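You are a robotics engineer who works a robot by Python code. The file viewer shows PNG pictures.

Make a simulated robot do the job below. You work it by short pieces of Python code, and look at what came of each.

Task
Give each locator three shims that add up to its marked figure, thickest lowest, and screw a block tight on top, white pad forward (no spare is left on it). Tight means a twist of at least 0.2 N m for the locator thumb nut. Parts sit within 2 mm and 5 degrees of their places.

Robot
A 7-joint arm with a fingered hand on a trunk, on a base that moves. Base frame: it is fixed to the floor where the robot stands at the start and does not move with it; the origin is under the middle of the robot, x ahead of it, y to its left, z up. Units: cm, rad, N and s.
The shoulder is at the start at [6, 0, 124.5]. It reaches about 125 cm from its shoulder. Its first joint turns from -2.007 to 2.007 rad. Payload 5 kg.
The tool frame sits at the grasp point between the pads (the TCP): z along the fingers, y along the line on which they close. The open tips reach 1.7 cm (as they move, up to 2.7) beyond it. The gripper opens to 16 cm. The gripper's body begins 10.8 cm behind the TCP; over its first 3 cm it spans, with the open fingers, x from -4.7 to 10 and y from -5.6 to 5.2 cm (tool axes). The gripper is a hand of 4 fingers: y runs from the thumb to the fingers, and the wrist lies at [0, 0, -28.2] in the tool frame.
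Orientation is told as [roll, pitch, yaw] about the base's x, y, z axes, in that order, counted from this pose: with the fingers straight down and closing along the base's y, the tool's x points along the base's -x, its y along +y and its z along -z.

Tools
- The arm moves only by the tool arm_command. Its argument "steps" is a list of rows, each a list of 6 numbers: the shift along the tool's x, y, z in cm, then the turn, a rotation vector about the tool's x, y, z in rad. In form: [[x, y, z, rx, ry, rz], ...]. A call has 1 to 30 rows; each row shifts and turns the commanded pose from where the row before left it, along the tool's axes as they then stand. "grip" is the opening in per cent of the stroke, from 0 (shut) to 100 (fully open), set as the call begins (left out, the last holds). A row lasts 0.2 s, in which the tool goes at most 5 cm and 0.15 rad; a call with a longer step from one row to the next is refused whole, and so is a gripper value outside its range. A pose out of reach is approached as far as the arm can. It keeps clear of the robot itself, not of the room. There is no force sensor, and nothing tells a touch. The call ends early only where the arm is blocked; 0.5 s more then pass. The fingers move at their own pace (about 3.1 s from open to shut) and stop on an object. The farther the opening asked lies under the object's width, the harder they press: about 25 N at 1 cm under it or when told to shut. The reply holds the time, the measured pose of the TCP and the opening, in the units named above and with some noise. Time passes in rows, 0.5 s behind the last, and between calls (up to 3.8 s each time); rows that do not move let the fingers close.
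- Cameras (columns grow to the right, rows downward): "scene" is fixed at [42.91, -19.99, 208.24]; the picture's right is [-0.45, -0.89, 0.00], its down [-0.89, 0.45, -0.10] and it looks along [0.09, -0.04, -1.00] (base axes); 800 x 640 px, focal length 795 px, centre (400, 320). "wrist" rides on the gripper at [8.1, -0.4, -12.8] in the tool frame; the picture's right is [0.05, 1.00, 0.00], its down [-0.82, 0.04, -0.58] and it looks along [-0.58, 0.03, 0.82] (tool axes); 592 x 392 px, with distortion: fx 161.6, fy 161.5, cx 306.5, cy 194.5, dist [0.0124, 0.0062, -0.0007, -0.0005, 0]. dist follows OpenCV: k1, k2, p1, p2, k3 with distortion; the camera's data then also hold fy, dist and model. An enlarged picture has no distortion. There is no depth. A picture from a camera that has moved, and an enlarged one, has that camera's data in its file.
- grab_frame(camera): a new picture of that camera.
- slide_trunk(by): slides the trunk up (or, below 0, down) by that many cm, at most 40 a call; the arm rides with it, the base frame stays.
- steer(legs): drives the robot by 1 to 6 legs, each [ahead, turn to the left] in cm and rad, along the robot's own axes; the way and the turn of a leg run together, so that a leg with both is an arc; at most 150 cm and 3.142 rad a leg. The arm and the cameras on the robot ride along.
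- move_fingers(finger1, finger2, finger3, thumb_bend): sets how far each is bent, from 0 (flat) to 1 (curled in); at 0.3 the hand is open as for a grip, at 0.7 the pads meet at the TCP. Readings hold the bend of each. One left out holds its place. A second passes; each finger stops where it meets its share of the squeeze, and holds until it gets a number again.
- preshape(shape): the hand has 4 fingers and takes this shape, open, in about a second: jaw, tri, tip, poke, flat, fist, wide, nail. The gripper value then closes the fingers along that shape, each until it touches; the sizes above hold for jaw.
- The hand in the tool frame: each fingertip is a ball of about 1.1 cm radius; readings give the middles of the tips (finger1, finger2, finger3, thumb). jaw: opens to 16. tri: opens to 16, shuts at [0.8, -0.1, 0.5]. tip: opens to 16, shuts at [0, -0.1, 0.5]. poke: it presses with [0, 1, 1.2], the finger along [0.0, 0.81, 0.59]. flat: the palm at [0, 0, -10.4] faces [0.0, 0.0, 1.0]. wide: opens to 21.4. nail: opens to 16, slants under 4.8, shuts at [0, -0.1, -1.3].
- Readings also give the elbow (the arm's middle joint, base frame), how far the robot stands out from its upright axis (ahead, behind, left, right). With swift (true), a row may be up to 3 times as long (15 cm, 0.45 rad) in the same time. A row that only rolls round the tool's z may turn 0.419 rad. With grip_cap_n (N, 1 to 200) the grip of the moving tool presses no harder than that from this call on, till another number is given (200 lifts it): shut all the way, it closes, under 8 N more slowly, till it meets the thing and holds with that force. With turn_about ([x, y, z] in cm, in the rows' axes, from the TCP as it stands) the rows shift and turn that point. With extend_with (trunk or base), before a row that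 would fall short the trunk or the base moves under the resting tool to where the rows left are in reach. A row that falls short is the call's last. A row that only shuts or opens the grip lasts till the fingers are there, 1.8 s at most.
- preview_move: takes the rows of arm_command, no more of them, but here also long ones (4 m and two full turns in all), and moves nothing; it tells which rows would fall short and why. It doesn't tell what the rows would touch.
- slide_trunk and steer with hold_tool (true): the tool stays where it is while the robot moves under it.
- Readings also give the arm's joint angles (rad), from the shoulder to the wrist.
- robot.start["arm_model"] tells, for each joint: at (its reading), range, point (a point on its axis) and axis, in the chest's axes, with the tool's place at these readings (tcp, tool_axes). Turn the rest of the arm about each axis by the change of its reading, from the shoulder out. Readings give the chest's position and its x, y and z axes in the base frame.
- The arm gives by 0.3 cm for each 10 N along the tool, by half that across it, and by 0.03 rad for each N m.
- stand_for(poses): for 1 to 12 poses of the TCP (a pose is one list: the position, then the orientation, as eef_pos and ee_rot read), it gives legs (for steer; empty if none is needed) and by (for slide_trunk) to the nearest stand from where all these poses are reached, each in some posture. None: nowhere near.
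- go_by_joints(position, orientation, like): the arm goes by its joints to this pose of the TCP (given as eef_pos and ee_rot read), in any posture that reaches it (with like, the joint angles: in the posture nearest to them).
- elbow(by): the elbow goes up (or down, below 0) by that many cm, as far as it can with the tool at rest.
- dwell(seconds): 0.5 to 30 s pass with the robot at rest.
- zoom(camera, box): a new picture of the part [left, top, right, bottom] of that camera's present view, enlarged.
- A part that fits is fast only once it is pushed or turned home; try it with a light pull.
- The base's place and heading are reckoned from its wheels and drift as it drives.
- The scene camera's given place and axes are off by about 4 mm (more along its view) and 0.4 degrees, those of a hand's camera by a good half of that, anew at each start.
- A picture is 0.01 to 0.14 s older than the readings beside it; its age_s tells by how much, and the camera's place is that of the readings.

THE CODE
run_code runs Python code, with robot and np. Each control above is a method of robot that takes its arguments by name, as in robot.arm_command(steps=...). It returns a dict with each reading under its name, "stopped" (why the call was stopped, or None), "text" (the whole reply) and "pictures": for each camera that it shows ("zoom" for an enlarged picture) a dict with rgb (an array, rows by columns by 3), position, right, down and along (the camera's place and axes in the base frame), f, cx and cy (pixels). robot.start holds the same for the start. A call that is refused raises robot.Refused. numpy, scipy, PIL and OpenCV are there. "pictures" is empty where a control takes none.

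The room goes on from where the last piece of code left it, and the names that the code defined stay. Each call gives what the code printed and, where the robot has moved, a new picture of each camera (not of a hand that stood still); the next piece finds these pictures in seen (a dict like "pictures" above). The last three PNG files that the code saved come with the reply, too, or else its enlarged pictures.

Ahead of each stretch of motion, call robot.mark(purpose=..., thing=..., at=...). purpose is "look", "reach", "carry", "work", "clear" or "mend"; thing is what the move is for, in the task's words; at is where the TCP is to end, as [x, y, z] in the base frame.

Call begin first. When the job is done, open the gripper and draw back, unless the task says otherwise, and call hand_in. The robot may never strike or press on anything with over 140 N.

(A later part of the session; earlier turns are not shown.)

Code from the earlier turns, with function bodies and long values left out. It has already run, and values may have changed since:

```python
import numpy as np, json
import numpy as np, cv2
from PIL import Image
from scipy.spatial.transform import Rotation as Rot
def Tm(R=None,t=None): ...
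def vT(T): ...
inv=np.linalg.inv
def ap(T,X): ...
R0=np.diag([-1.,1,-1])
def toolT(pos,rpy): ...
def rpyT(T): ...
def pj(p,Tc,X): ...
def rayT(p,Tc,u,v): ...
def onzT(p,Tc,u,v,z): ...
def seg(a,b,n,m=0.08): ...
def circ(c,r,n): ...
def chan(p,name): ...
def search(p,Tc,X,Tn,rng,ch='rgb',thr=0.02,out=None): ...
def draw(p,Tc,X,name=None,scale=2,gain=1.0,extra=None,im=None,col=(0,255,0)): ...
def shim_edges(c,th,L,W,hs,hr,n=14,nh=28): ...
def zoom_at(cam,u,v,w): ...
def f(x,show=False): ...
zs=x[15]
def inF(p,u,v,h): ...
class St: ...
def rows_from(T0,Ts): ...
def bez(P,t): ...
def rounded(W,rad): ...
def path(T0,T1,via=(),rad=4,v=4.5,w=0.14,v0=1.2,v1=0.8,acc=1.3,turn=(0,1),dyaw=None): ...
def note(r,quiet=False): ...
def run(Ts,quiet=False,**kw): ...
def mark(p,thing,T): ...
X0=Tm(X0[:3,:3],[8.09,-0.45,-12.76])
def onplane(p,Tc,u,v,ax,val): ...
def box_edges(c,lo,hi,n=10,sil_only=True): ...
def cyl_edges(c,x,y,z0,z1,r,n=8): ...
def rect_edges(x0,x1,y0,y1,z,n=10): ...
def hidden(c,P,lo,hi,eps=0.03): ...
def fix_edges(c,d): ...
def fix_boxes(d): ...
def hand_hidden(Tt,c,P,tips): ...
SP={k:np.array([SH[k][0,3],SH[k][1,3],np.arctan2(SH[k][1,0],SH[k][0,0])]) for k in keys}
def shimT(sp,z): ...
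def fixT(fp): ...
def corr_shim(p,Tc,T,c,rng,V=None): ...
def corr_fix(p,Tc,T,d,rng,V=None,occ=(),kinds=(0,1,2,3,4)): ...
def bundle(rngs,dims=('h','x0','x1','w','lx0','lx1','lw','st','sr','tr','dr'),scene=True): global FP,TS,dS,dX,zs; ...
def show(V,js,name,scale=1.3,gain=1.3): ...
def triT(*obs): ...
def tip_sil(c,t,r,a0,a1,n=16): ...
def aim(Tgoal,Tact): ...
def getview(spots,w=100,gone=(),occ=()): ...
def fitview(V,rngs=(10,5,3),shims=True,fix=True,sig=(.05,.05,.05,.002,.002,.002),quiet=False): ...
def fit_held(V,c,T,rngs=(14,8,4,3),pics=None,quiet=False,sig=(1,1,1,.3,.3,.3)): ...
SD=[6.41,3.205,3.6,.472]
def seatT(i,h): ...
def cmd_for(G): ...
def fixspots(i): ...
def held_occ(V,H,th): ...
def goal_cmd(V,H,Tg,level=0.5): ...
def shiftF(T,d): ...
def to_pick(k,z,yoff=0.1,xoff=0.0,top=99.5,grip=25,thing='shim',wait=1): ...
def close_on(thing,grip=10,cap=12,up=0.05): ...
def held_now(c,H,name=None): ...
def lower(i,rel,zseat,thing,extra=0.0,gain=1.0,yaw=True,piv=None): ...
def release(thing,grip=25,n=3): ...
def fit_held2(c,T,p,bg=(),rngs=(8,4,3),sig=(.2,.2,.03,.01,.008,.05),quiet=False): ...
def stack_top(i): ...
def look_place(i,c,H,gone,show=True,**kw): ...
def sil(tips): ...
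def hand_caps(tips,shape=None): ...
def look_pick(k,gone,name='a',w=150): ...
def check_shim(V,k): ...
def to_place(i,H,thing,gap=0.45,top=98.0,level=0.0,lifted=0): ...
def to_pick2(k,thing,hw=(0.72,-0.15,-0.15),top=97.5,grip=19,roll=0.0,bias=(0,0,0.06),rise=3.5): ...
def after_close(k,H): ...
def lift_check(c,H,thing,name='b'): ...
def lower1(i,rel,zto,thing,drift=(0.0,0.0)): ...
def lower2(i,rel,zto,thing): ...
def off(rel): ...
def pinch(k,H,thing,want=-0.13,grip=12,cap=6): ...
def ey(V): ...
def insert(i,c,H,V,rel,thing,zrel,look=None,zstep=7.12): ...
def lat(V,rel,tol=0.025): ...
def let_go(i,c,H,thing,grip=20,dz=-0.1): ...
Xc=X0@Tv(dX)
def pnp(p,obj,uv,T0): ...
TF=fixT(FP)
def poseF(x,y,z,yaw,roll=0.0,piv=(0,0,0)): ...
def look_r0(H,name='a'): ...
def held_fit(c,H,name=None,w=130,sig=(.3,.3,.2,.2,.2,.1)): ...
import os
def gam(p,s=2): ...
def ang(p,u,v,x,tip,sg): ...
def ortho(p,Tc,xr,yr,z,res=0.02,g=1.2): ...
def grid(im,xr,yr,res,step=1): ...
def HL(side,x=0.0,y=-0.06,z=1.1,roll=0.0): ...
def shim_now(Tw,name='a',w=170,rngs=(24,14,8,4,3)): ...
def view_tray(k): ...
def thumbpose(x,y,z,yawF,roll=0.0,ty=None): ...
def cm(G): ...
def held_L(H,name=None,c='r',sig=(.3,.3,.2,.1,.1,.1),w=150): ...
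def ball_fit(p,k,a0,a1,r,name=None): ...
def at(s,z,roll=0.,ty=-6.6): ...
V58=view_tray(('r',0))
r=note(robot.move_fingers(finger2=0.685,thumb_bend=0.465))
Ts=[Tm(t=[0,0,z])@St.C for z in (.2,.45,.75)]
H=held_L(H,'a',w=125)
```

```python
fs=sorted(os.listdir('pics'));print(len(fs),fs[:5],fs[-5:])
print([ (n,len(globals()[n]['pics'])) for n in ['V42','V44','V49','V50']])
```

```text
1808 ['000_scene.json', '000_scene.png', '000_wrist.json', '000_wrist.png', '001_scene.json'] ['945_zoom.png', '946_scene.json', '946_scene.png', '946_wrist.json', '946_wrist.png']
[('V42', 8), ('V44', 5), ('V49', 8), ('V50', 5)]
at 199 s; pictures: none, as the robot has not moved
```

```python
print(open('pics/945_zoom.json').read())
for f in fs:
    if f.endswith('zoom.json') and 600<int(f[:3])<800:
        j=json.load(open('pics/'+f))
        d=j.get('camera',j)
        al=np.array(d['along']);print(f[:3],np.round(d['position'],2),round(d['f']),round(d['cx']),round(d['cy']),end=' | ')
```

```text
{"position": [74.97, 20.09, 100.69], "right": [0.5902, 0.8072, 0.0037], "down": [0.6542, -0.481, 0.5836], "along": [0.4729, -0.342, -0.812], "f": 766.9, "cx": 395.1, "cy": 269.4, "age_s": 0.04}
601 [ 48.51 -26.87 107.81] 958 -272 404 | 602 [ 48.51 -26.87 107.81] 969 845 836 | 603 [ 48.51 -26.87 107.81] 960 909 457 | 604 [ 48.51 -26.87 107.81] 826 303 307 | 608 [ 48.47 -27.09 106.33] 961 281 816 | 609 [ 48.47 -27.09 106.33] 959 286 635 | 610 [ 48.47 -27.09 106.33] 965 -291 775 | 611 [ 48.47 -27.09 106.33] 962 -335 375 | 612 [ 48.47 -27.09 106.33] 969 876 841 | 613 [ 48.47 -27.09 106.33] 962 948 430 | 614 [ 48.47 -27.09 106.33] 826 303 306 | 617 [ 48.38 -27.07 106.33] 961 279 807 | 618 [ 48.38 -27.07 106.33] 959 284 627 | 619 [ 48.38 -27.07 106.33] 965 -291 767 | 620 [ 48.38 -27.07 106.33] 962 -334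 368 | 621 [ 48.38 -27.07 106.33] 967 871 833 | 622 [ 48.38 -27.07 106.33] 960 943 424 | 623 [ 48.38 -27.07 106.33] 826 303 306 | 626 [ 48.39 -27.14 104.79] 961 272 806 | 627 [ 48.39 -27.14 104.79] 959 278 609 | 628 [ 48.39 -27.14 104.79] 963 -344 760 | 629 [ 48.39 -27.14 104.79] 962 -397 325 | 630 [ 48.39 -27.14 104.79] 967 914 834 | 631 [ 48.39 -27.14 104.79] 963 1000 387 | 632 [ 48.39 -27.14 104.79] 826 303 306 | 637 [ 48.39 -27.07 104.64] 961 278 804 | 638 [ 48.39 -27.07 104.64] 959 284 605 | 639 [ 48.39 -27.07 104.64] 964 -341 759 | 640 [ 48.39 -27.07 104.64] 959 -394 319 | 641 [ 48.39 -27.07 104.64] 965 925 830 | 642 [ 48.39 -27.07 104.64] 963 1014 380 | 643 [ 48.39 -27.07 104.64] 826 298 296 | 646 [76.27  7.43 98.75] 958 303 290 | 647 [76.27  7.43 98.75] 958 299 -44 | 648 [76.27  7.43 98.75] 960 746 459 | 649 [76.27  7.43 98.75] 966 1207 400 | 650 [76.27  7.43 98.75] 961 299 812 | 651 [76.27  7.43 98.75] 965 -255 753 | 652 [76.27  7.43 98.75] 967 863 811 | 653 [76.27  7.43 98.75] 960 746 -44 | 654 [76.27  7.43 98.75] 640 300 258 | 655 [76.27  7.43 98.75] 739 623 341 | 659 [76.13  7.35 98.87] 958 299 -44 | 660 [76.13  7.35 98.87] 960 746 459 | 661 [76.13  7.35 98.87] 966 1207 400 | 662 [76.13  7.35 98.87] 977 1490 341 | 663 [76.13  7.35 98.87] 960 746 -44 | 664 [76.13  7.35 98.87] 959 -254 -14 | 665 [76.13  7.35 98.87] 738 298 271 | 667 [ 76.21   7.56 100.93] 738 298 271 | 669 [ 76.21   7.56 100.93] 967 299 271 | 671 [ 76.22   7.55 100.94] 738 298 271 | 675 [75.62  7.92 99.02] 958 299 -44 | 676 [75.62  7.92 99.02] 960 746 459 | 677 [75.62  7.92 99.02] 966 1207 400 | 678 [75.62  7.92 99.02] 977 1490 341 | 679 [75.62  7.92 99.02] 960 746 -44 | 680 [75.62  7.92 99.02] 959 -254 -14 | 681 [75.62  7.92 99.02] 738 298 271 | 682 [75.62  7.92 99.02] 967 299 271 | 686 [75.62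  7.94 99.03] 958 299 -44 | 687 [75.62  7.94 99.03] 960 746 459 | 688 [75.62  7.94 99.03] 966 1207 400 | 689 [75.62  7.94 99.03] 977 1490 341 | 690 [75.62  7.94 99.03] 983 1700 454 | 691 [75.62  7.94 99.03] 738 298 271 | 692 [75.62  7.94 99.03] 967 299 271 | 696 [73.48  8.26 99.57] 958 299 -44 | 697 [73.48  8.26 99.57] 960 746 459 | 698 [73.48  8.26 99.57] 966 1207 400 | 699 [73.48  8.26 99.57] 977 1490 341 | 700 [73.48  8.26 99.57] 983 1700 454 | 701 [73.48  8.26 99.57] 738 298 285 | 705 [73.6   8.23 99.11] 958 299 -44 | 706 [73.6   8.23 99.11] 960 746 459 | 707 [73.6   8.23 99.11] 966 1207 400 | 708 [73.6   8.23 99.11] 977 1490 341 | 709 [73.6   8.23 99.11] 983 1700 454 | 710 [73.6   8.23 99.11] 738 298 285 | 714 [74.61  7.61 98.93] 958 299 -44 | 715 [74.61  7.61 98.93] 960 746 459 | 716 [74.61  7.61 98.93] 966 1207 400 | 717 [74.61  7.61 98.93] 977 1490 341 | 718 [74.61  7.61 98.93] 983 1700 454 | 719 [74.61  7.61 98.93] 738 298 285 | 724 [74.88  7.31 98.98] 958 299 -44 | 725 [74.88  7.31 98.98] 960 746 459 | 726 [74.88  7.31 98.98] 966 1207 400 | 727 [74.88  7.31 98.98] 977 1490 341 | 728 [74.88  7.31 98.98] 983 1700 454 | 729 [74.88  7.31 98.98] 738 298 285 | 733 [75.3   7.1  98.82] 958 306 254 | 734 [75.3   7.1  98.82] 958 299 -44 | 735 [75.3   7.1  98.82] 960 746 459 | 736 [75.3   7.1  98.82] 966 1207 400 | 737 [75.3   7.1  98.82] 961 299 812 | 738 [75.3   7.1  98.82] 965 -255 753 | 739 [75.3   7.1  98.82] 967 863 811 | 740 [75.3   7.1  98.82] 960 746 -44 | 741 [75.3   7.1  98.82] 639 302 235 | 742 [75.3   7.1  98.82] 738 637 290 | 745 [75.31  7.07 98.87] 738 298 262 | 747 [75.34  7.09 99.33] 738 298 262 | 749 [75.34  7.08 99.31] 738 298 262 | 754 [75.39  7.13 98.89] 958 299 -44 | 755 [75.39  7.13 98.89] 960 746 459 | 756 [75.39  7.13 98.89] 966 1207 400 | 757 [75.39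  7.13 98.89] 977 1490 341 | 758 [75.39  7.13 98.89] 983 1700 454 | 759 [75.39  7.13 98.89] 738 298 285 | 768 [ 75.29   7.35 100.39] 957 300 295 | 769 [ 75.29   7.35 100.39] 958 299 -44 | 770 [ 75.29   7.35 100.39] 960 746 459 | 771 [ 75.29   7.35 100.39] 966 1207 400 | 772 [ 75.29   7.35 100.39] 961 299 812 | 773 [ 75.29   7.35 100.39] 965 -255 753 | 774 [ 75.29   7.35 100.39] 967 863 811 | 775 [ 75.29   7.35 100.39] 960 746 -44 | 776 [ 75.29   7.35 100.39] 639 299 262 | 777 [ 75.29   7.35 100.39] 871 298 247 | 781 [ 75.09   7.09 100.41] 958 299 -44 | 782 [ 75.09   7.09 100.41] 960 746 459 | 783 [ 75.09   7.09 100.41] 966 1207 400 | 784 [ 75.09   7.09 100.41] 977 1490 341 | 785 [ 75.09   7.09 100.41] 960 746 -44 | 786 [ 75.09   7.09 100.41] 959 -254 -14 | 787 [ 75.09   7.09 100.41] 738 298 271 | 788 [ 75.09   7.09 100.41] 871 298 247 | 791 [ 75.25   7.1  100.66] 738 298 262 | 794 [ 75.24   7.11 100.67] 958 299 252 | 795 [ 75.24   7.11 100.67] 738 298 262 | 797 [ 75.24   7.11 100.7 ] 738 298 262 |
at 199 s; pictures: none, as the robot has not moved
```

```python
def loadp(n):
    j=json.load(open('pics/%03d_zoom.json'%n));j['rgb']=np.array(Image.open('pics/%03d_zoom.png'%n).convert('RGB'));return j
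tips_now=St.tips.copy()
ims=[]
for n,H0,tp in [(665,(0.72,-.15,-.05),((1.99,-1.23),(-2.36,-1.48))),(667,(.72,-.3,.05),((1.88,-1.18),(-2.44,-1.41))),(671,(.72,-.6,.1),((1.7,-1.18),(-2.27,-1.4))),(745,(0,-.17,-.1),((1.99,-1.23),(-2.5,-1.54))),(747,(0,-.2,0),((1.99,-1.23),(-2.35,-1.41))),(749,(0,-.2,0),((1.92,-1.13),(-2.35,-1.41)))]:
    p=loadp(n);St.tips=np.array([[3,12,-1],[0,*tp[0]],[-3,12,-1],[0,*tp[1]]])
    Hh=fit_held2('r',Tm(R0,H0),p,rngs=(24,16,8,4,3),sig=(.5,.5,.3,.3,.2,.1),quiet=True)
    x0=Hh[0,3];E=ap(Hh,[[x0,-1.6,0],[x0,1.6,0]])
    print(n,Hh[:3,3].round(2),'tilt',Hh[:3,2].round(3),'edges (underside)',E[:,1:].round(2).tolist())
    im=draw(p,Xc,ap(Hh,shim_edges(ap(inv(Hh),X0[:3,3]),.1,*SD)[0]),None,1,2.2)
    ims.append(cv2.resize(im[20:340,130:470],None,fx=1.6,fy=1.6,interpolation=cv2.INTER_CUBIC))
St.tips=tips_now
Image.fromarray(np.vstack([np.hstack(ims[:3]),np.hstack(ims[3:])])).save('a.png')
Image.fromarray(gam(loadp(669),2)).save('b.png');Image.fromarray(gam(loadp(682),2)).save('c.png')
```

```text
665 [ 0.72 -0.23 -0.06] tilt [ 0.01   0.002 -1.   ] edges (underside) [[-1.85, -0.07], [1.35, -0.06]]
667 [ 0.71 -0.29  0.01] tilt [ 0.014 -0.01  -1.   ] edges (underside) [[-1.9, 0.01], [1.3, -0.02]]
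671 [ 0.72 -0.42  0.09] tilt [ 0.01  -0.055 -0.998] edges (underside) [[-2.03, 0.18], [1.16, -0.0]]
745 [ 0.01 -0.16 -0.09] tilt [ 0.008  0.025 -1.   ] edges (underside) [[-1.76, -0.13], [1.44, -0.05]]
747 [ 0.01 -0.2  -0.02] tilt [ 0.008 -0.004 -1.   ] edges (underside) [[-1.8, -0.01], [1.4, -0.02]]
749 [ 0.   -0.23  0.01] tilt [ 0.011 -0.023 -1.   ] edges (underside) [[-1.83, 0.05], [1.37, -0.02]]
at 199 s; pictures: a.png, b.png, c.png
```

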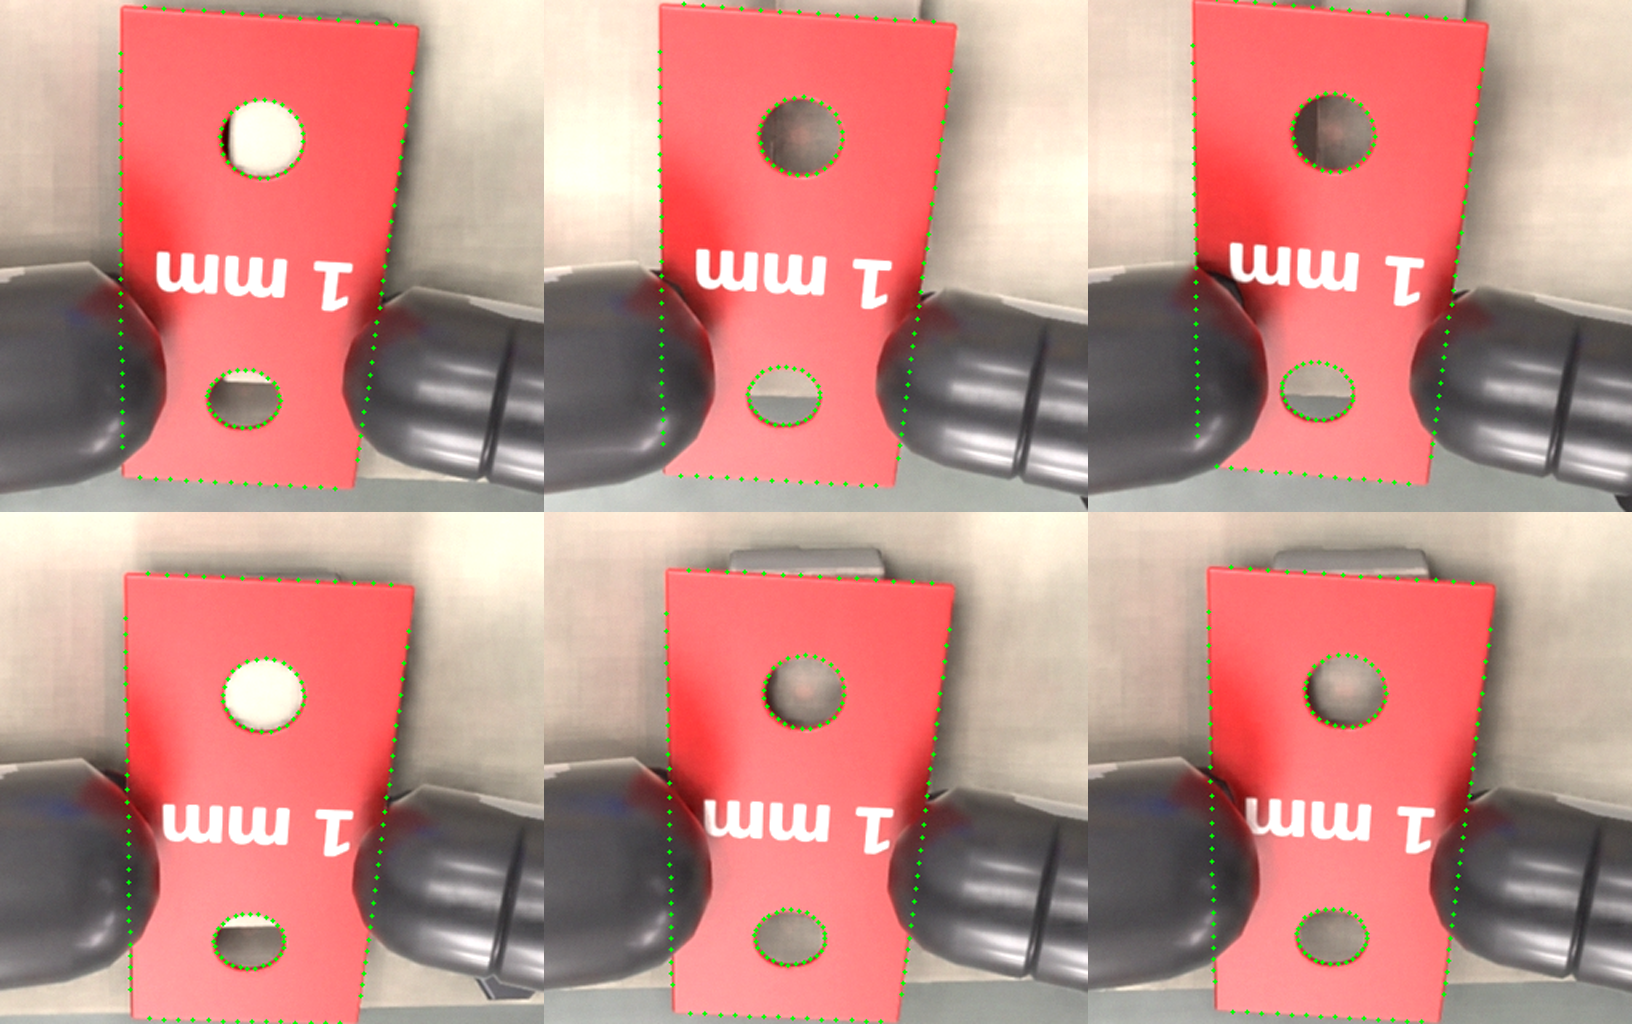

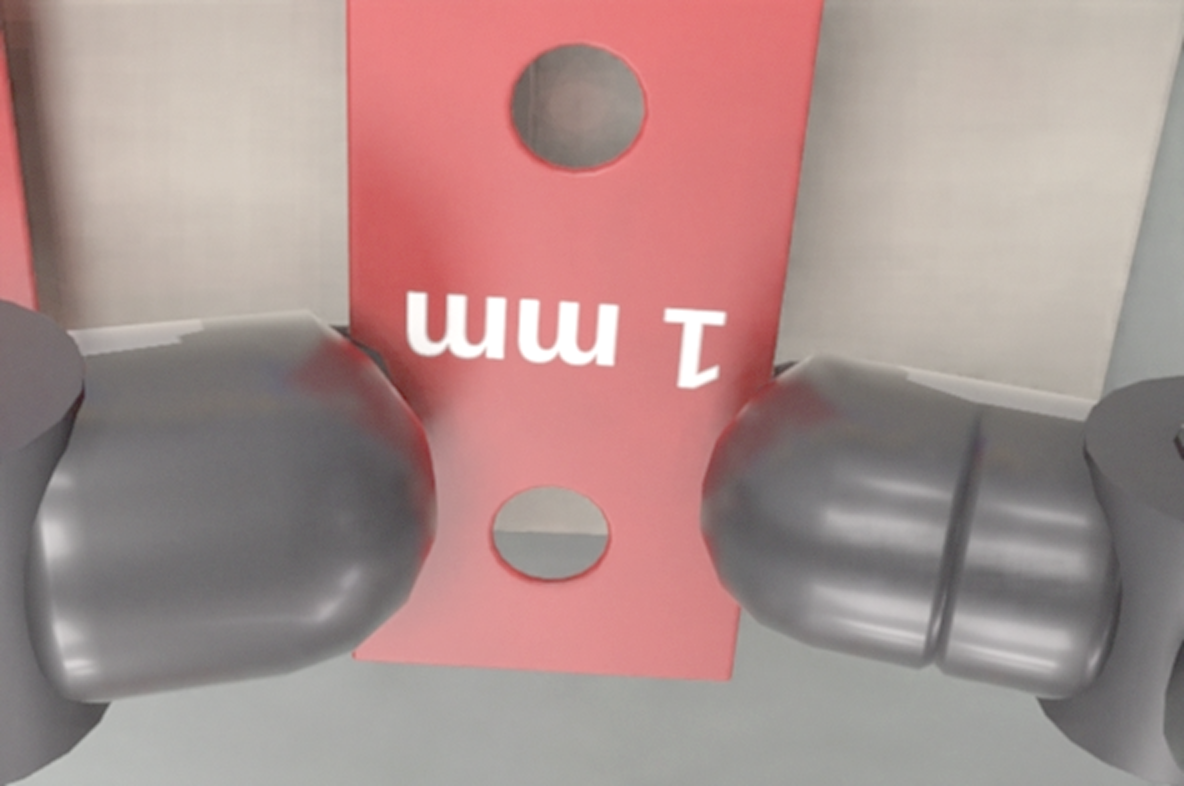

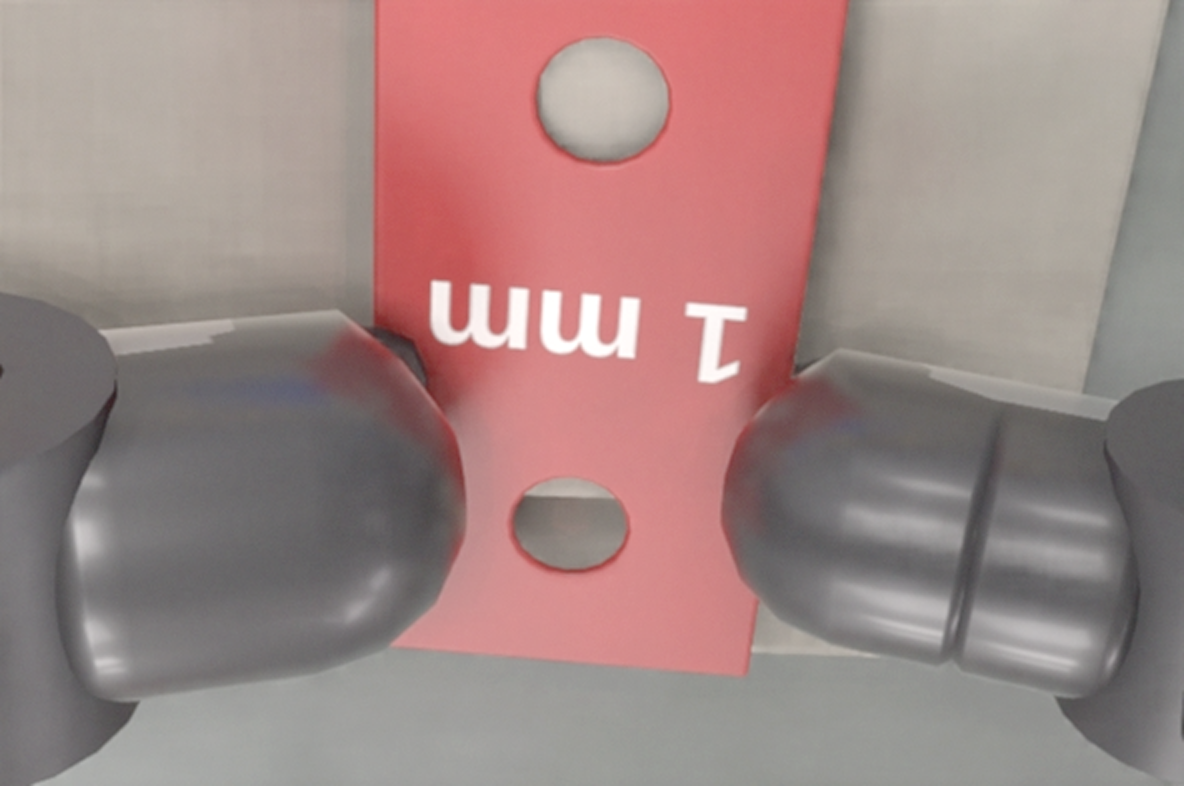

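```python
Tw=V58['A']@Tm(t=[0,0,0])@np.eye(4)
V59=view_tray(('r',0));Tw=V59['A']@H;e=vT(inv(TF)@Tw);print('F',e)
SP['r',0]=np.array([Tw[0,3],Tw[1,3],np.arctan2(Tw[1,0],Tw[0,0])])
def HN(x=0.0,y=-0.17,z=-0.12,roll=0.018): return Tm(Rot.from_rotvec([roll,0,0]).as_matrix()@R0,[x,y,z])
print(HN()[:3,2],ap(HN(),[[0,-1.6,0],[0,1.6,0]]))
G=shimT(SP['r',0],zs)@inv(HN());T1=Tm(G[:3,:3],G[:3,3]-[0,0,.1]);Tb=T1.copy();Tb[2,3]=89.8
mark('mend','1 mm shim',T1)
Ts=[Tm(t=[0,0,z])@St.C for z in (.4,1.1)];run(Ts+path(Ts[-1],Tb,w=.148,v0=1,v1=1),grip_cap_n=12)
note(robot.preshape(shape='nail'))
run([Tb],grip=19.5)
if St.r['width']>3.6: run([Tb])
H=shim_now(Tw);print(St.r['width'])
```

```text
view n 661 med 0.27 d [ 0.224 -0.012 -0.026 -0.     0.003 -0.002] act [81.456 15.432 87.995] [ 0.005 -0.005 -0.682]
F [-5.239 31.173 -0.202 -0.001  0.006  1.518]
[ 0.     0.018 -1.   ] [[ 0.    -1.77  -0.149]
 [ 0.     1.43  -0.091]]
t 202.0 pos [79.88, 13.84, 89.94] [0.017, -0.002, 0.898] err [-0.065  0.016 -0.14   0.001 -0.002  0.001] w 9.53 stopped None 
  tips [[2.98, 4.51, 0.65], [-0.06, 1.59, 0.56], [-2.98, 4.62, 0.57], [0.02, -6.12, 0.34]] q [0.066, 0.972, 0.377, 1.517, -0.443, 0.749, -1.979]
t 202.9 pos [79.89, 13.84, 89.95] [0.016, 0.002, 0.897] err [-0.071  0.008 -0.15   0.002  0.002  0.002] w 16.0 stopped None 
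  tips [[2.95, 12.09, -1.08], [0.03, 8.98, 0.74], [-2.98, 12.09, -1.24], [0.0, -9.06, 0.48]] q [0.066, 0.972, 0.377, 1.515, -0.443, 0.749, -1.977]
t 206.1 pos [79.89, 13.84, 89.95] [0.016, 0.002, 0.897] err [-0.071  0.008 -0.15   0.002  0.002  0.002] w 3.27 stopped None 
  tips [[3.0, 12.49, -1.5], [0.01, 2.54, -1.19], [-3.03, 12.18, -1.15], [0.04, -2.92, -1.42]] q [0.066, 0.972, 0.375, 1.515, -0.443, 0.749, -1.977]
held n 146 med 0.12 pos [-0.12  -0.265  3.68 ] rot [ 0.018 -0.007 -0.001]
3.27
at 206 s; pictures: scene, wrist, a.png
```

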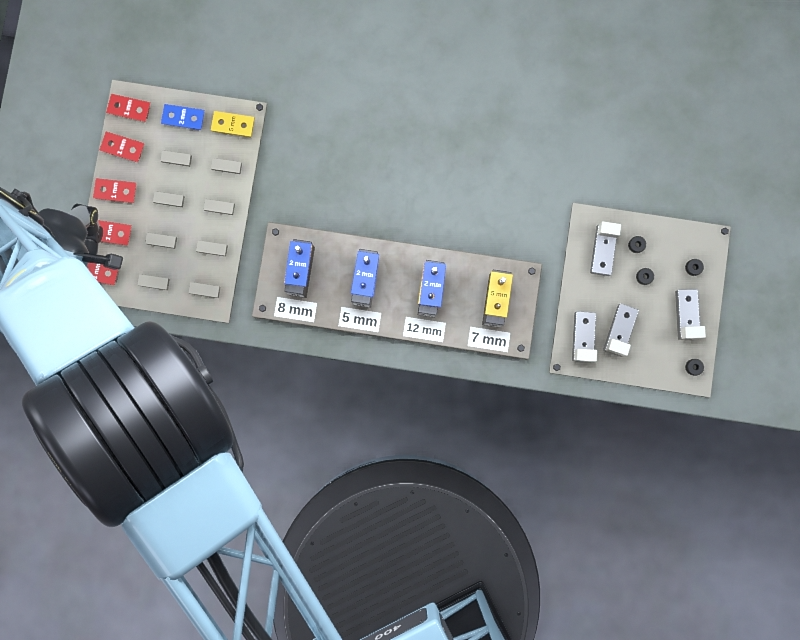

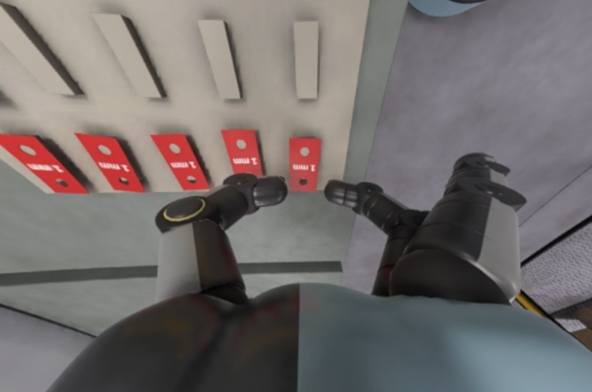

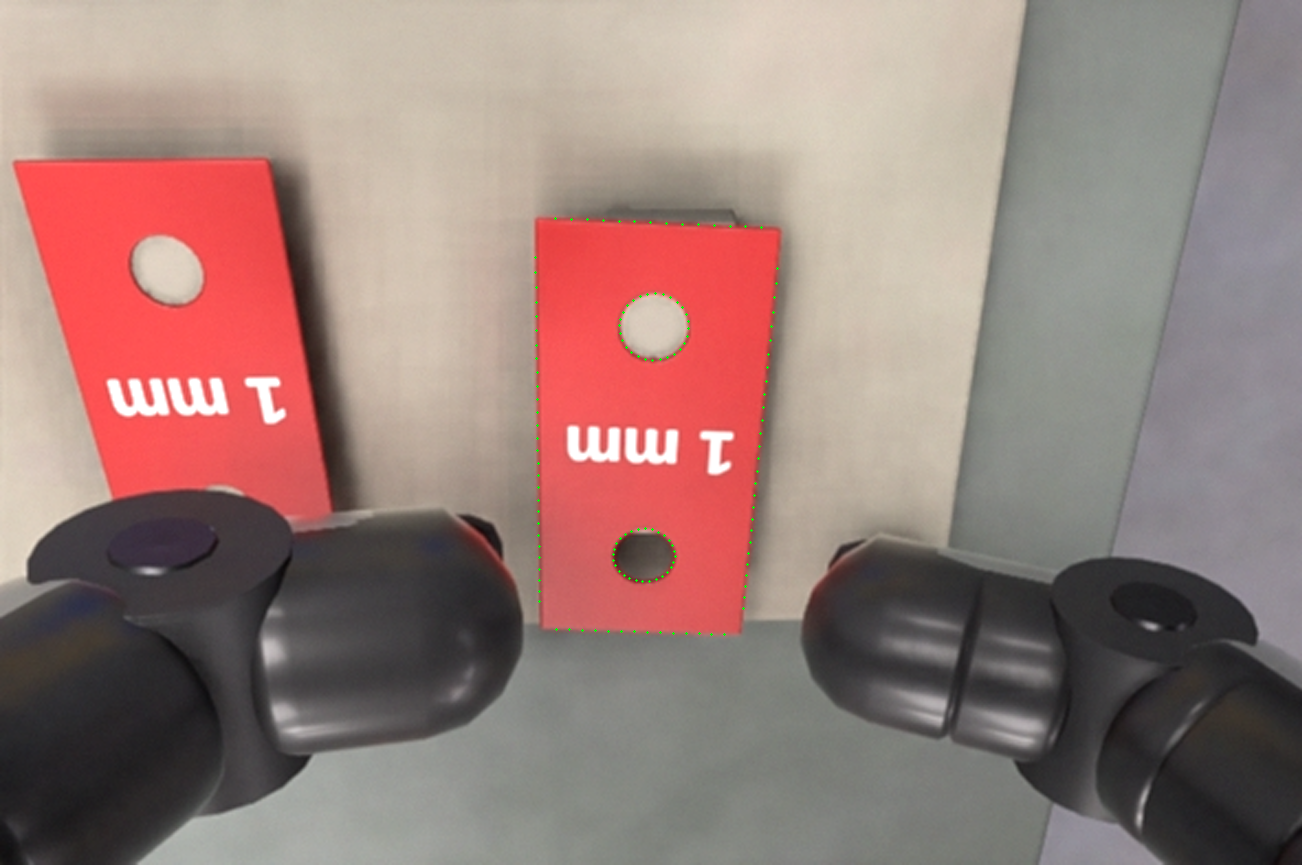

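```python
Hw=HN(x=0.4)
def goto_H(H,Hw,**kw):
    """command that turns the seen pose H (in the tool) of a resting thing into Hw"""
    return St.C@H@inv(Hw)
T1=goto_H(H,Hw);T1=Tm(toolT([0,0,0],[0,0,rpyT(T1)[2]])[:3,:3]@Rot.from_rotvec([-0.018,0,0]).as_matrix(),T1[:3,3]);print(vT(inv(St.C)@T1),rpyT(T1))
mark('reach','1 mm shim',T1);run(path(St.C,T1,v0=.8,v1=.25,acc=.35))
def held_N(H,name=None,sig=(.3,.3,.2,.1,.1,.1)):
    p=zoom_at('wrist',306,178,130);H2=fit_held2('r',H,p,rngs=(20,14,8,4,3),sig=sig,quiet=True)
    E=ap(H2,[[H2[0,3],-1.6,0],[H2[0,3],1.6,0]])
    print('  at',H2[:3,3].round(3),'tilt',H2[:3,2].round(3),'yaw',round(np.arctan2(H2[1,0],-H2[0,0]),3),'edges',E[:,1:].round(2).tolist())
    if name:
        im=draw(p,Xc,ap(H2,shim_edges(ap(inv(H2),X0[:3,3]),.1,*SD)[0]),None,3.2,2.0);Image.fromarray(im[60:1150,400:1550]).save(name+'.png')
    return H2
H=held_N(Hw,'a',sig=(.3,.3,.2,.01,.01,.1))
```

```text
[-0.521 -0.095  3.797 -0.     0.    -0.001] [0.018 0.    0.9  ]
t 207.6 pos [80.35, 14.1, 86.19] [0.016, 0.002, 0.897] err [-0.04  -0.163 -0.191  0.002  0.002  0.003] w 3.14 stopped None 
  tips [[3.0, 12.49, -1.5], [0.01, 2.54, -1.19], [-3.06, 11.71, -0.81], [0.04, -2.84, -1.39]] q [0.051, 1.031, 0.36, 1.487, -0.459, 0.717, -1.969]
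  at [ 0.357 -0.045 -0.068] tilt [ 0.006  0.017 -1.   ] yaw 0.002 edges [[-1.64, -0.1], [1.56, -0.04]]
at 208 s; pictures: scene, wrist, a.png
```

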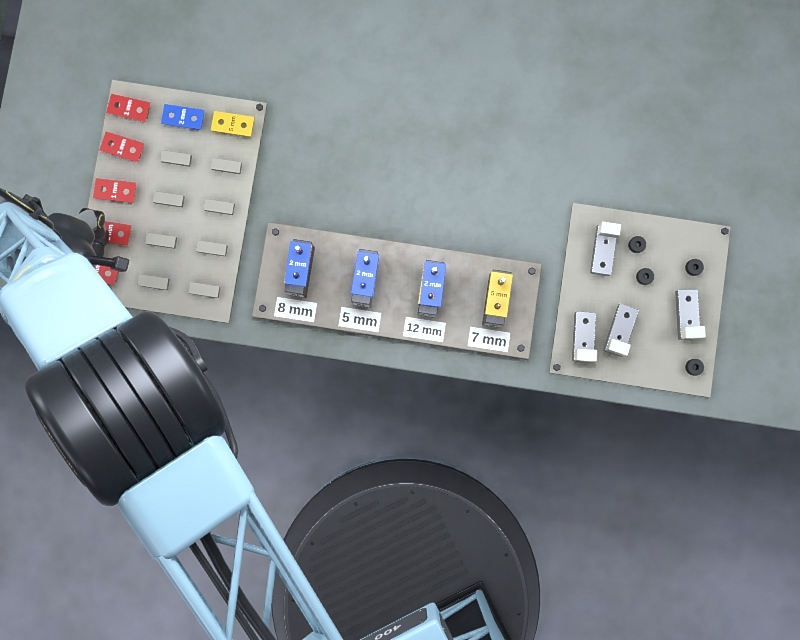

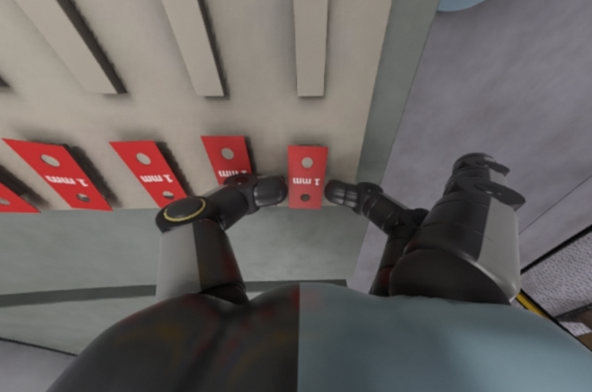

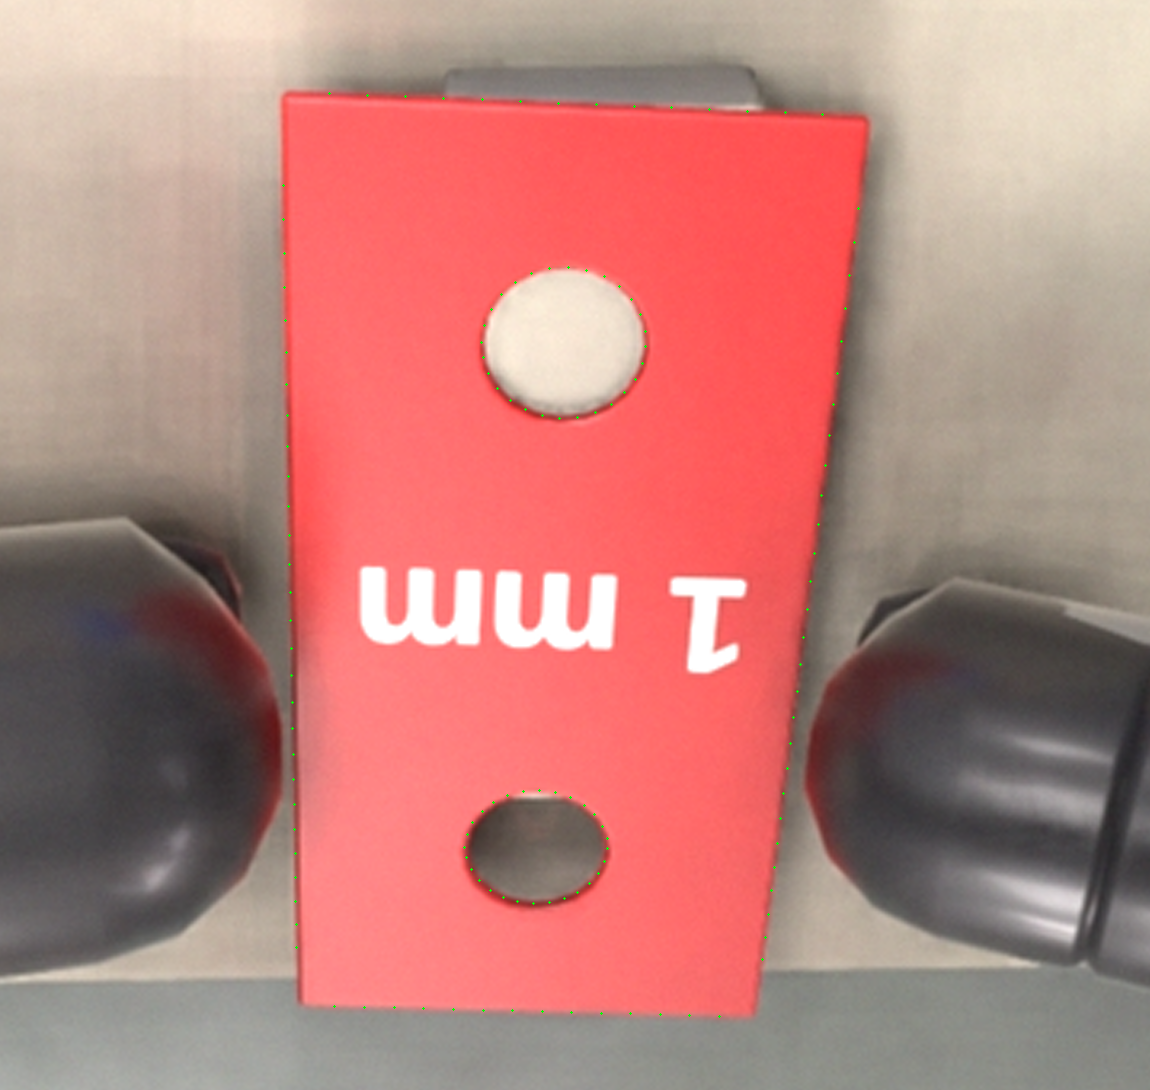

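```python
T1=St.C@Tm(t=[0,0.1,0.06]);mark('reach','1 mm shim',T1)
run([T1,T1,T1,T1],grip=14.1,grip_cap_n=4);print(St.r['bend'])
H=held_N(H,'a')
```

```text
t 209.0 pos [80.13, 14.13, 86.14] [0.016, 0.002, 0.897] err [ 0.073 -0.073 -0.197  0.002  0.002  0.003] w 2.25 stopped None 
  tips [[2.99, 12.19, -1.15], [0.02, 2.07, -1.18], [-3.03, 11.94, -0.92], [0.03, -2.44, -1.46]] q [0.051, 1.031, 0.36, 1.489, -0.459, 0.716, -1.967]
[0.04, 0.71, 0.06, 0.55]
  at [ 0.361 -0.123 -0.069] tilt [ 0.007  0.016 -1.   ] yaw 0.004 edges [[-1.72, -0.1], [1.48, -0.05]]
at 209 s; pictures: scene, wrist, a.png
```

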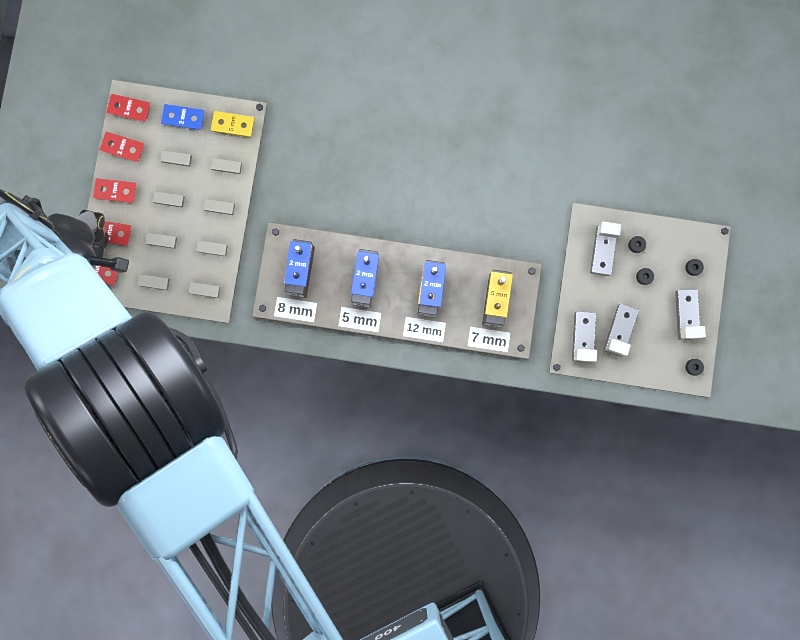

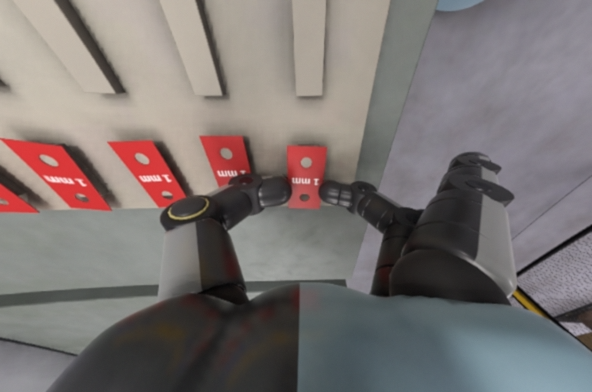

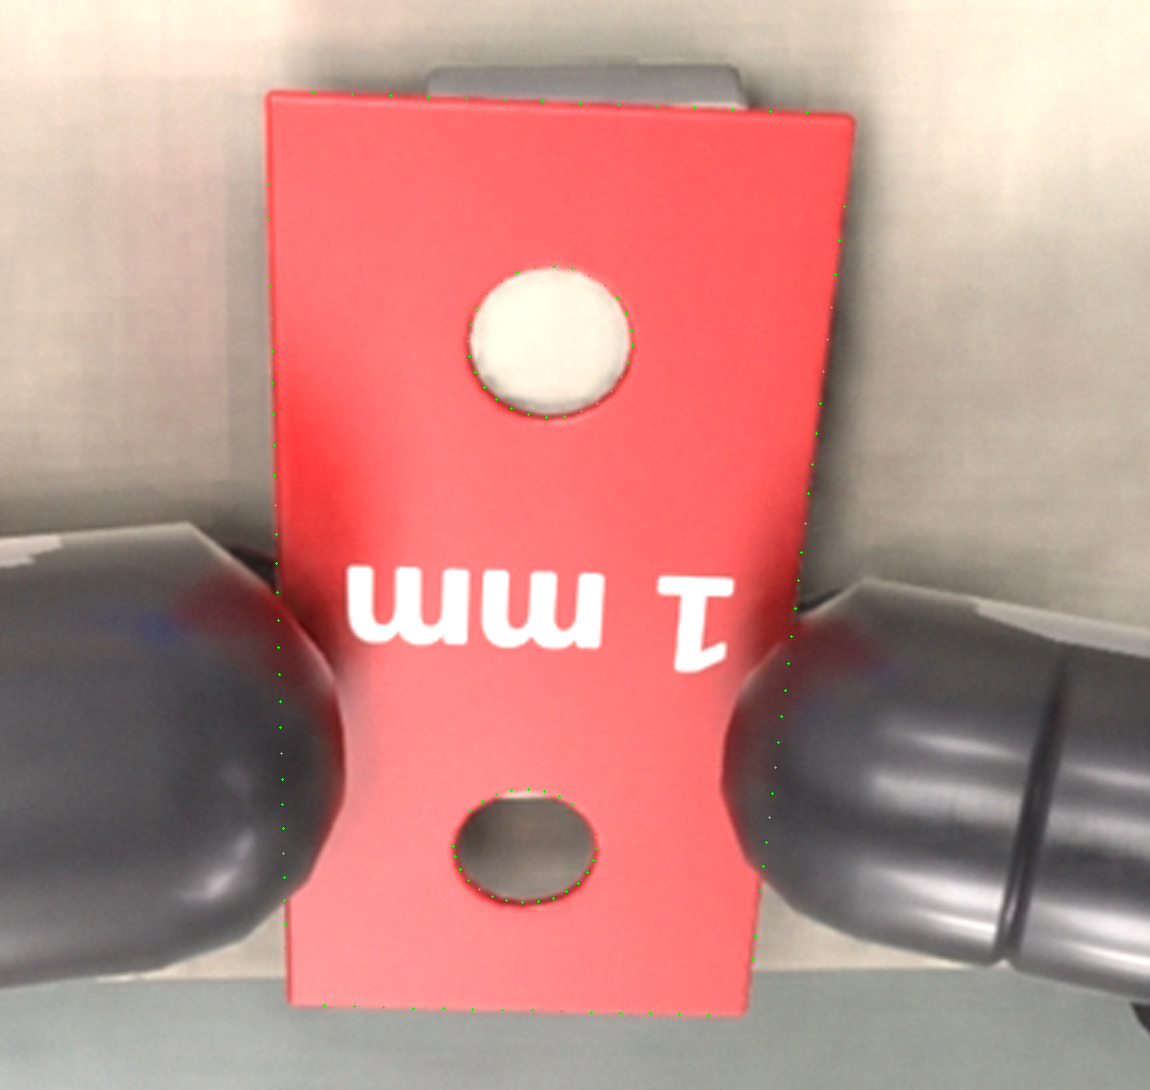

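```python
Ts=[Tm(t=[0,0,z])@St.C for z in (.2,.5)]
mark('carry','1 mm shim',Ts[-1]);run(Ts)
H=held_N(H,'a')
note(robot.dwell(seconds=1.0),quiet=True);H=held_N(H,'b');print(St.r['width'])
```

```text
t 209.9 pos [80.22, 14.14, 86.51] [0.016, 0.002, 0.897] err [ 0.009 -0.14  -0.069  0.002  0.002  0.003] w 2.09 stopped None 
  tips [[3.08, 11.92, -0.95], [0.09, 2.16, -1.06], [-3.04, 12.0, -1.1], [0.03, -2.44, -1.46]] q [0.052, 1.025, 0.363, 1.492, -0.457, 0.721, -1.967]
  at [ 0.358 -0.149  0.038] tilt [ 0.009  0.029 -1.   ] yaw 0.005 edges [[-1.75, -0.01], [1.45, 0.08]]
  at [ 0.359 -0.073  0.043] tilt [ 0.008  0.04  -0.999] yaw 0.005 edges [[-1.67, -0.02], [1.53, 0.1]]
2.16
at 211 s; pictures: scene, wrist, a.png, b.png
```

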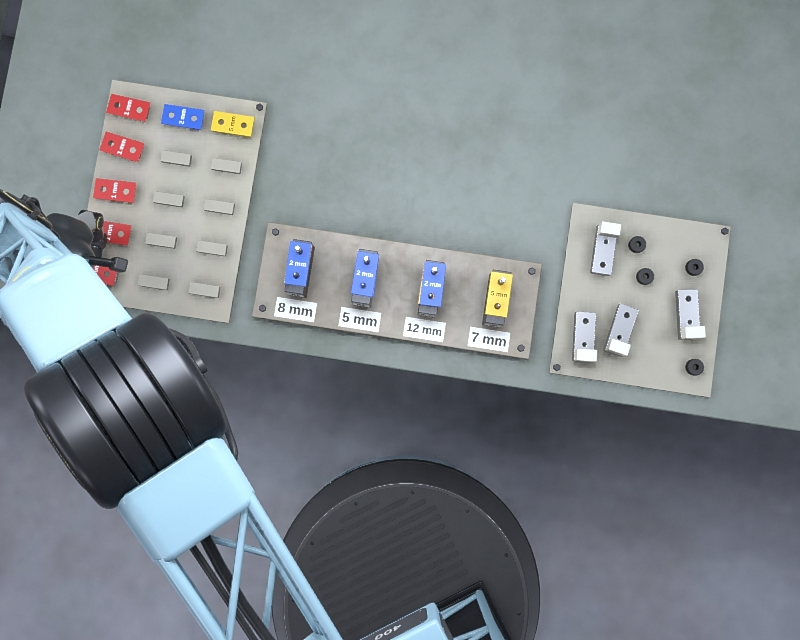

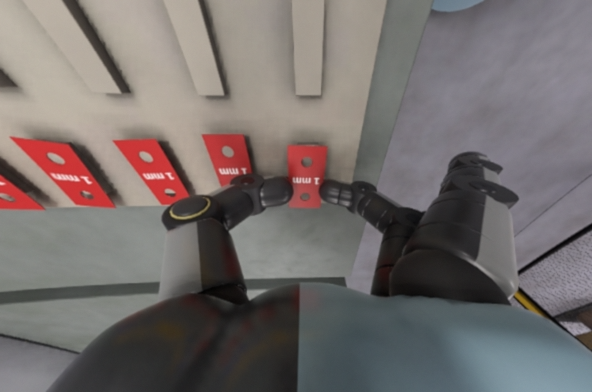

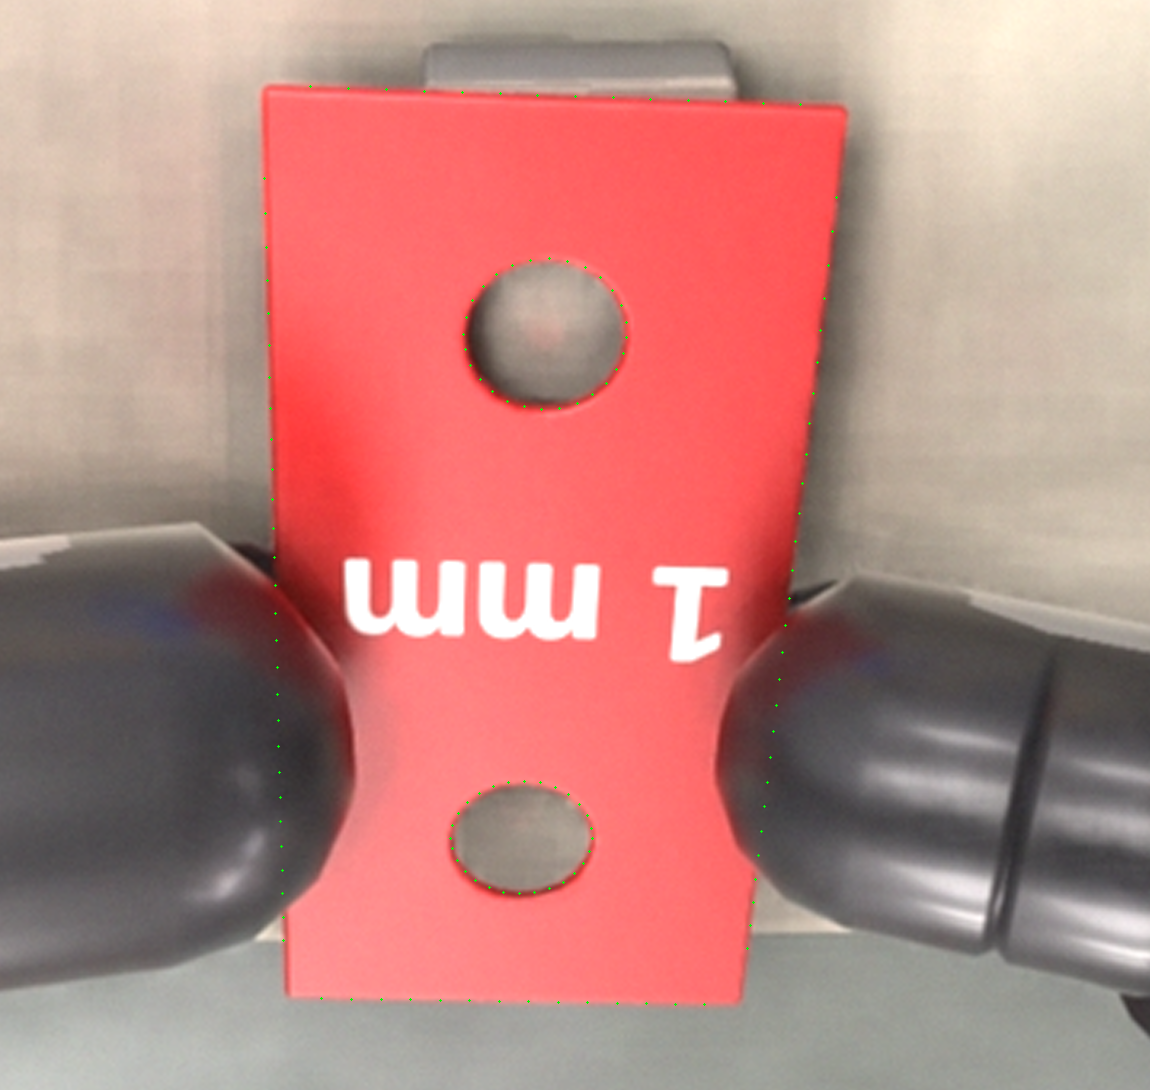

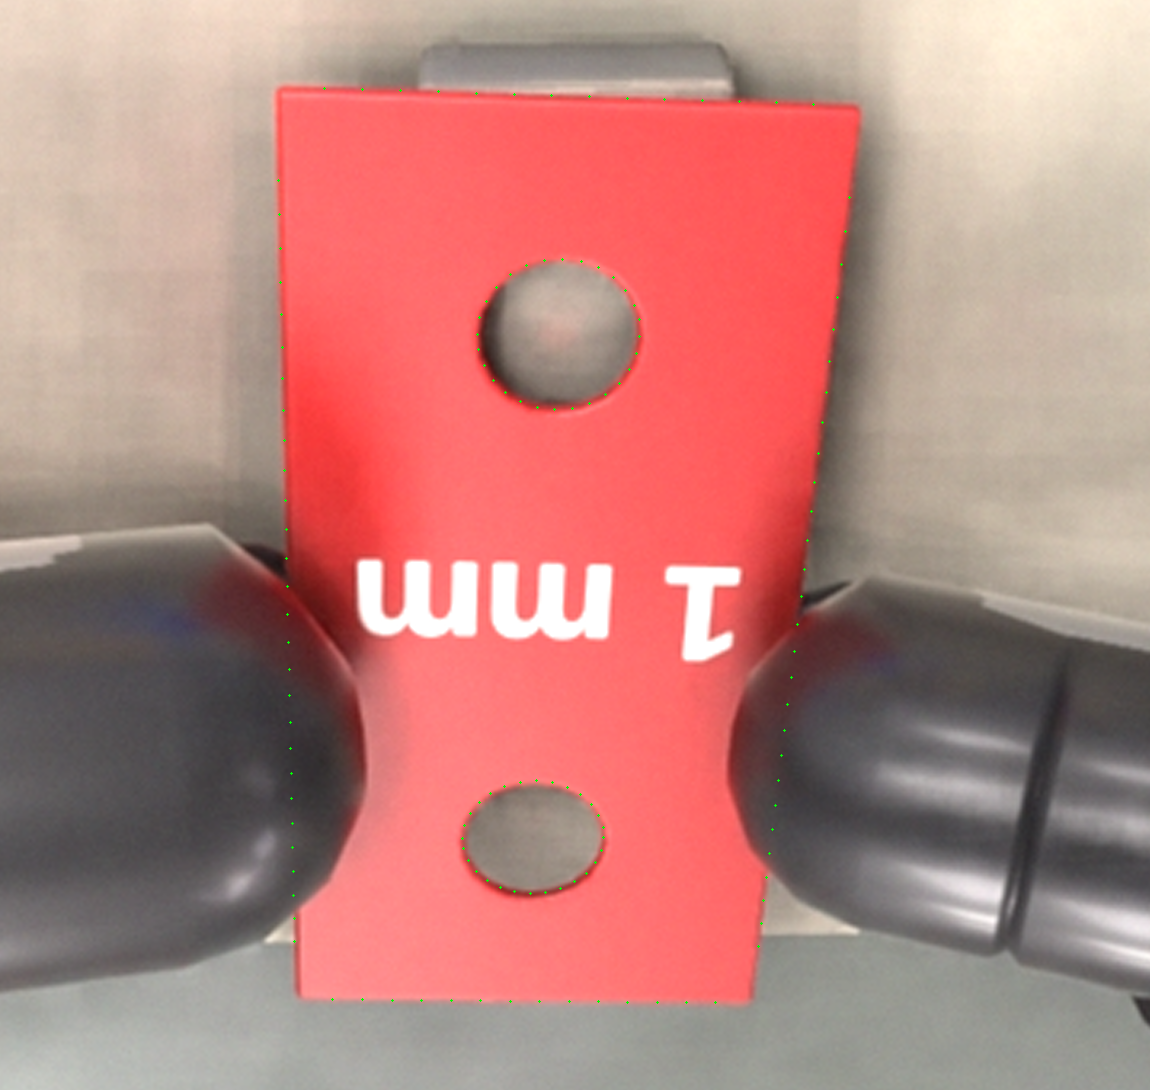

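```python
Ts=[Tm(t=[0,0,z])@St.C for z in (.1,.25,.4,.5,.5,.5)]
mark('carry','1 mm shim',Ts[-1]);run(Ts)
H=held_N(H,'a');print(St.r['bend'])
```

```text
t 212.2 pos [80.27, 14.04, 87.05] [0.016, 0.002, 0.897] err [ 0.057 -0.24  -0.11   0.002  0.002  0.003] w 2.16 stopped None 
  tips [[2.97, 12.3, -1.32], [0.09, 2.16, -1.06], [-2.97, 12.2, -1.24], [-0.07, -2.21, -1.47]] q [0.054, 1.018, 0.365, 1.494, -0.456, 0.726, -1.969]
  at [ 0.359 -0.073  0.064] tilt [ 0.009  0.051 -0.999] yaw 0.004 edges [[-1.67, -0.02], [1.53, 0.14]]
[0.03, 0.7, 0.04, 0.55]
at 212 s; pictures: scene, wrist, a.png
```

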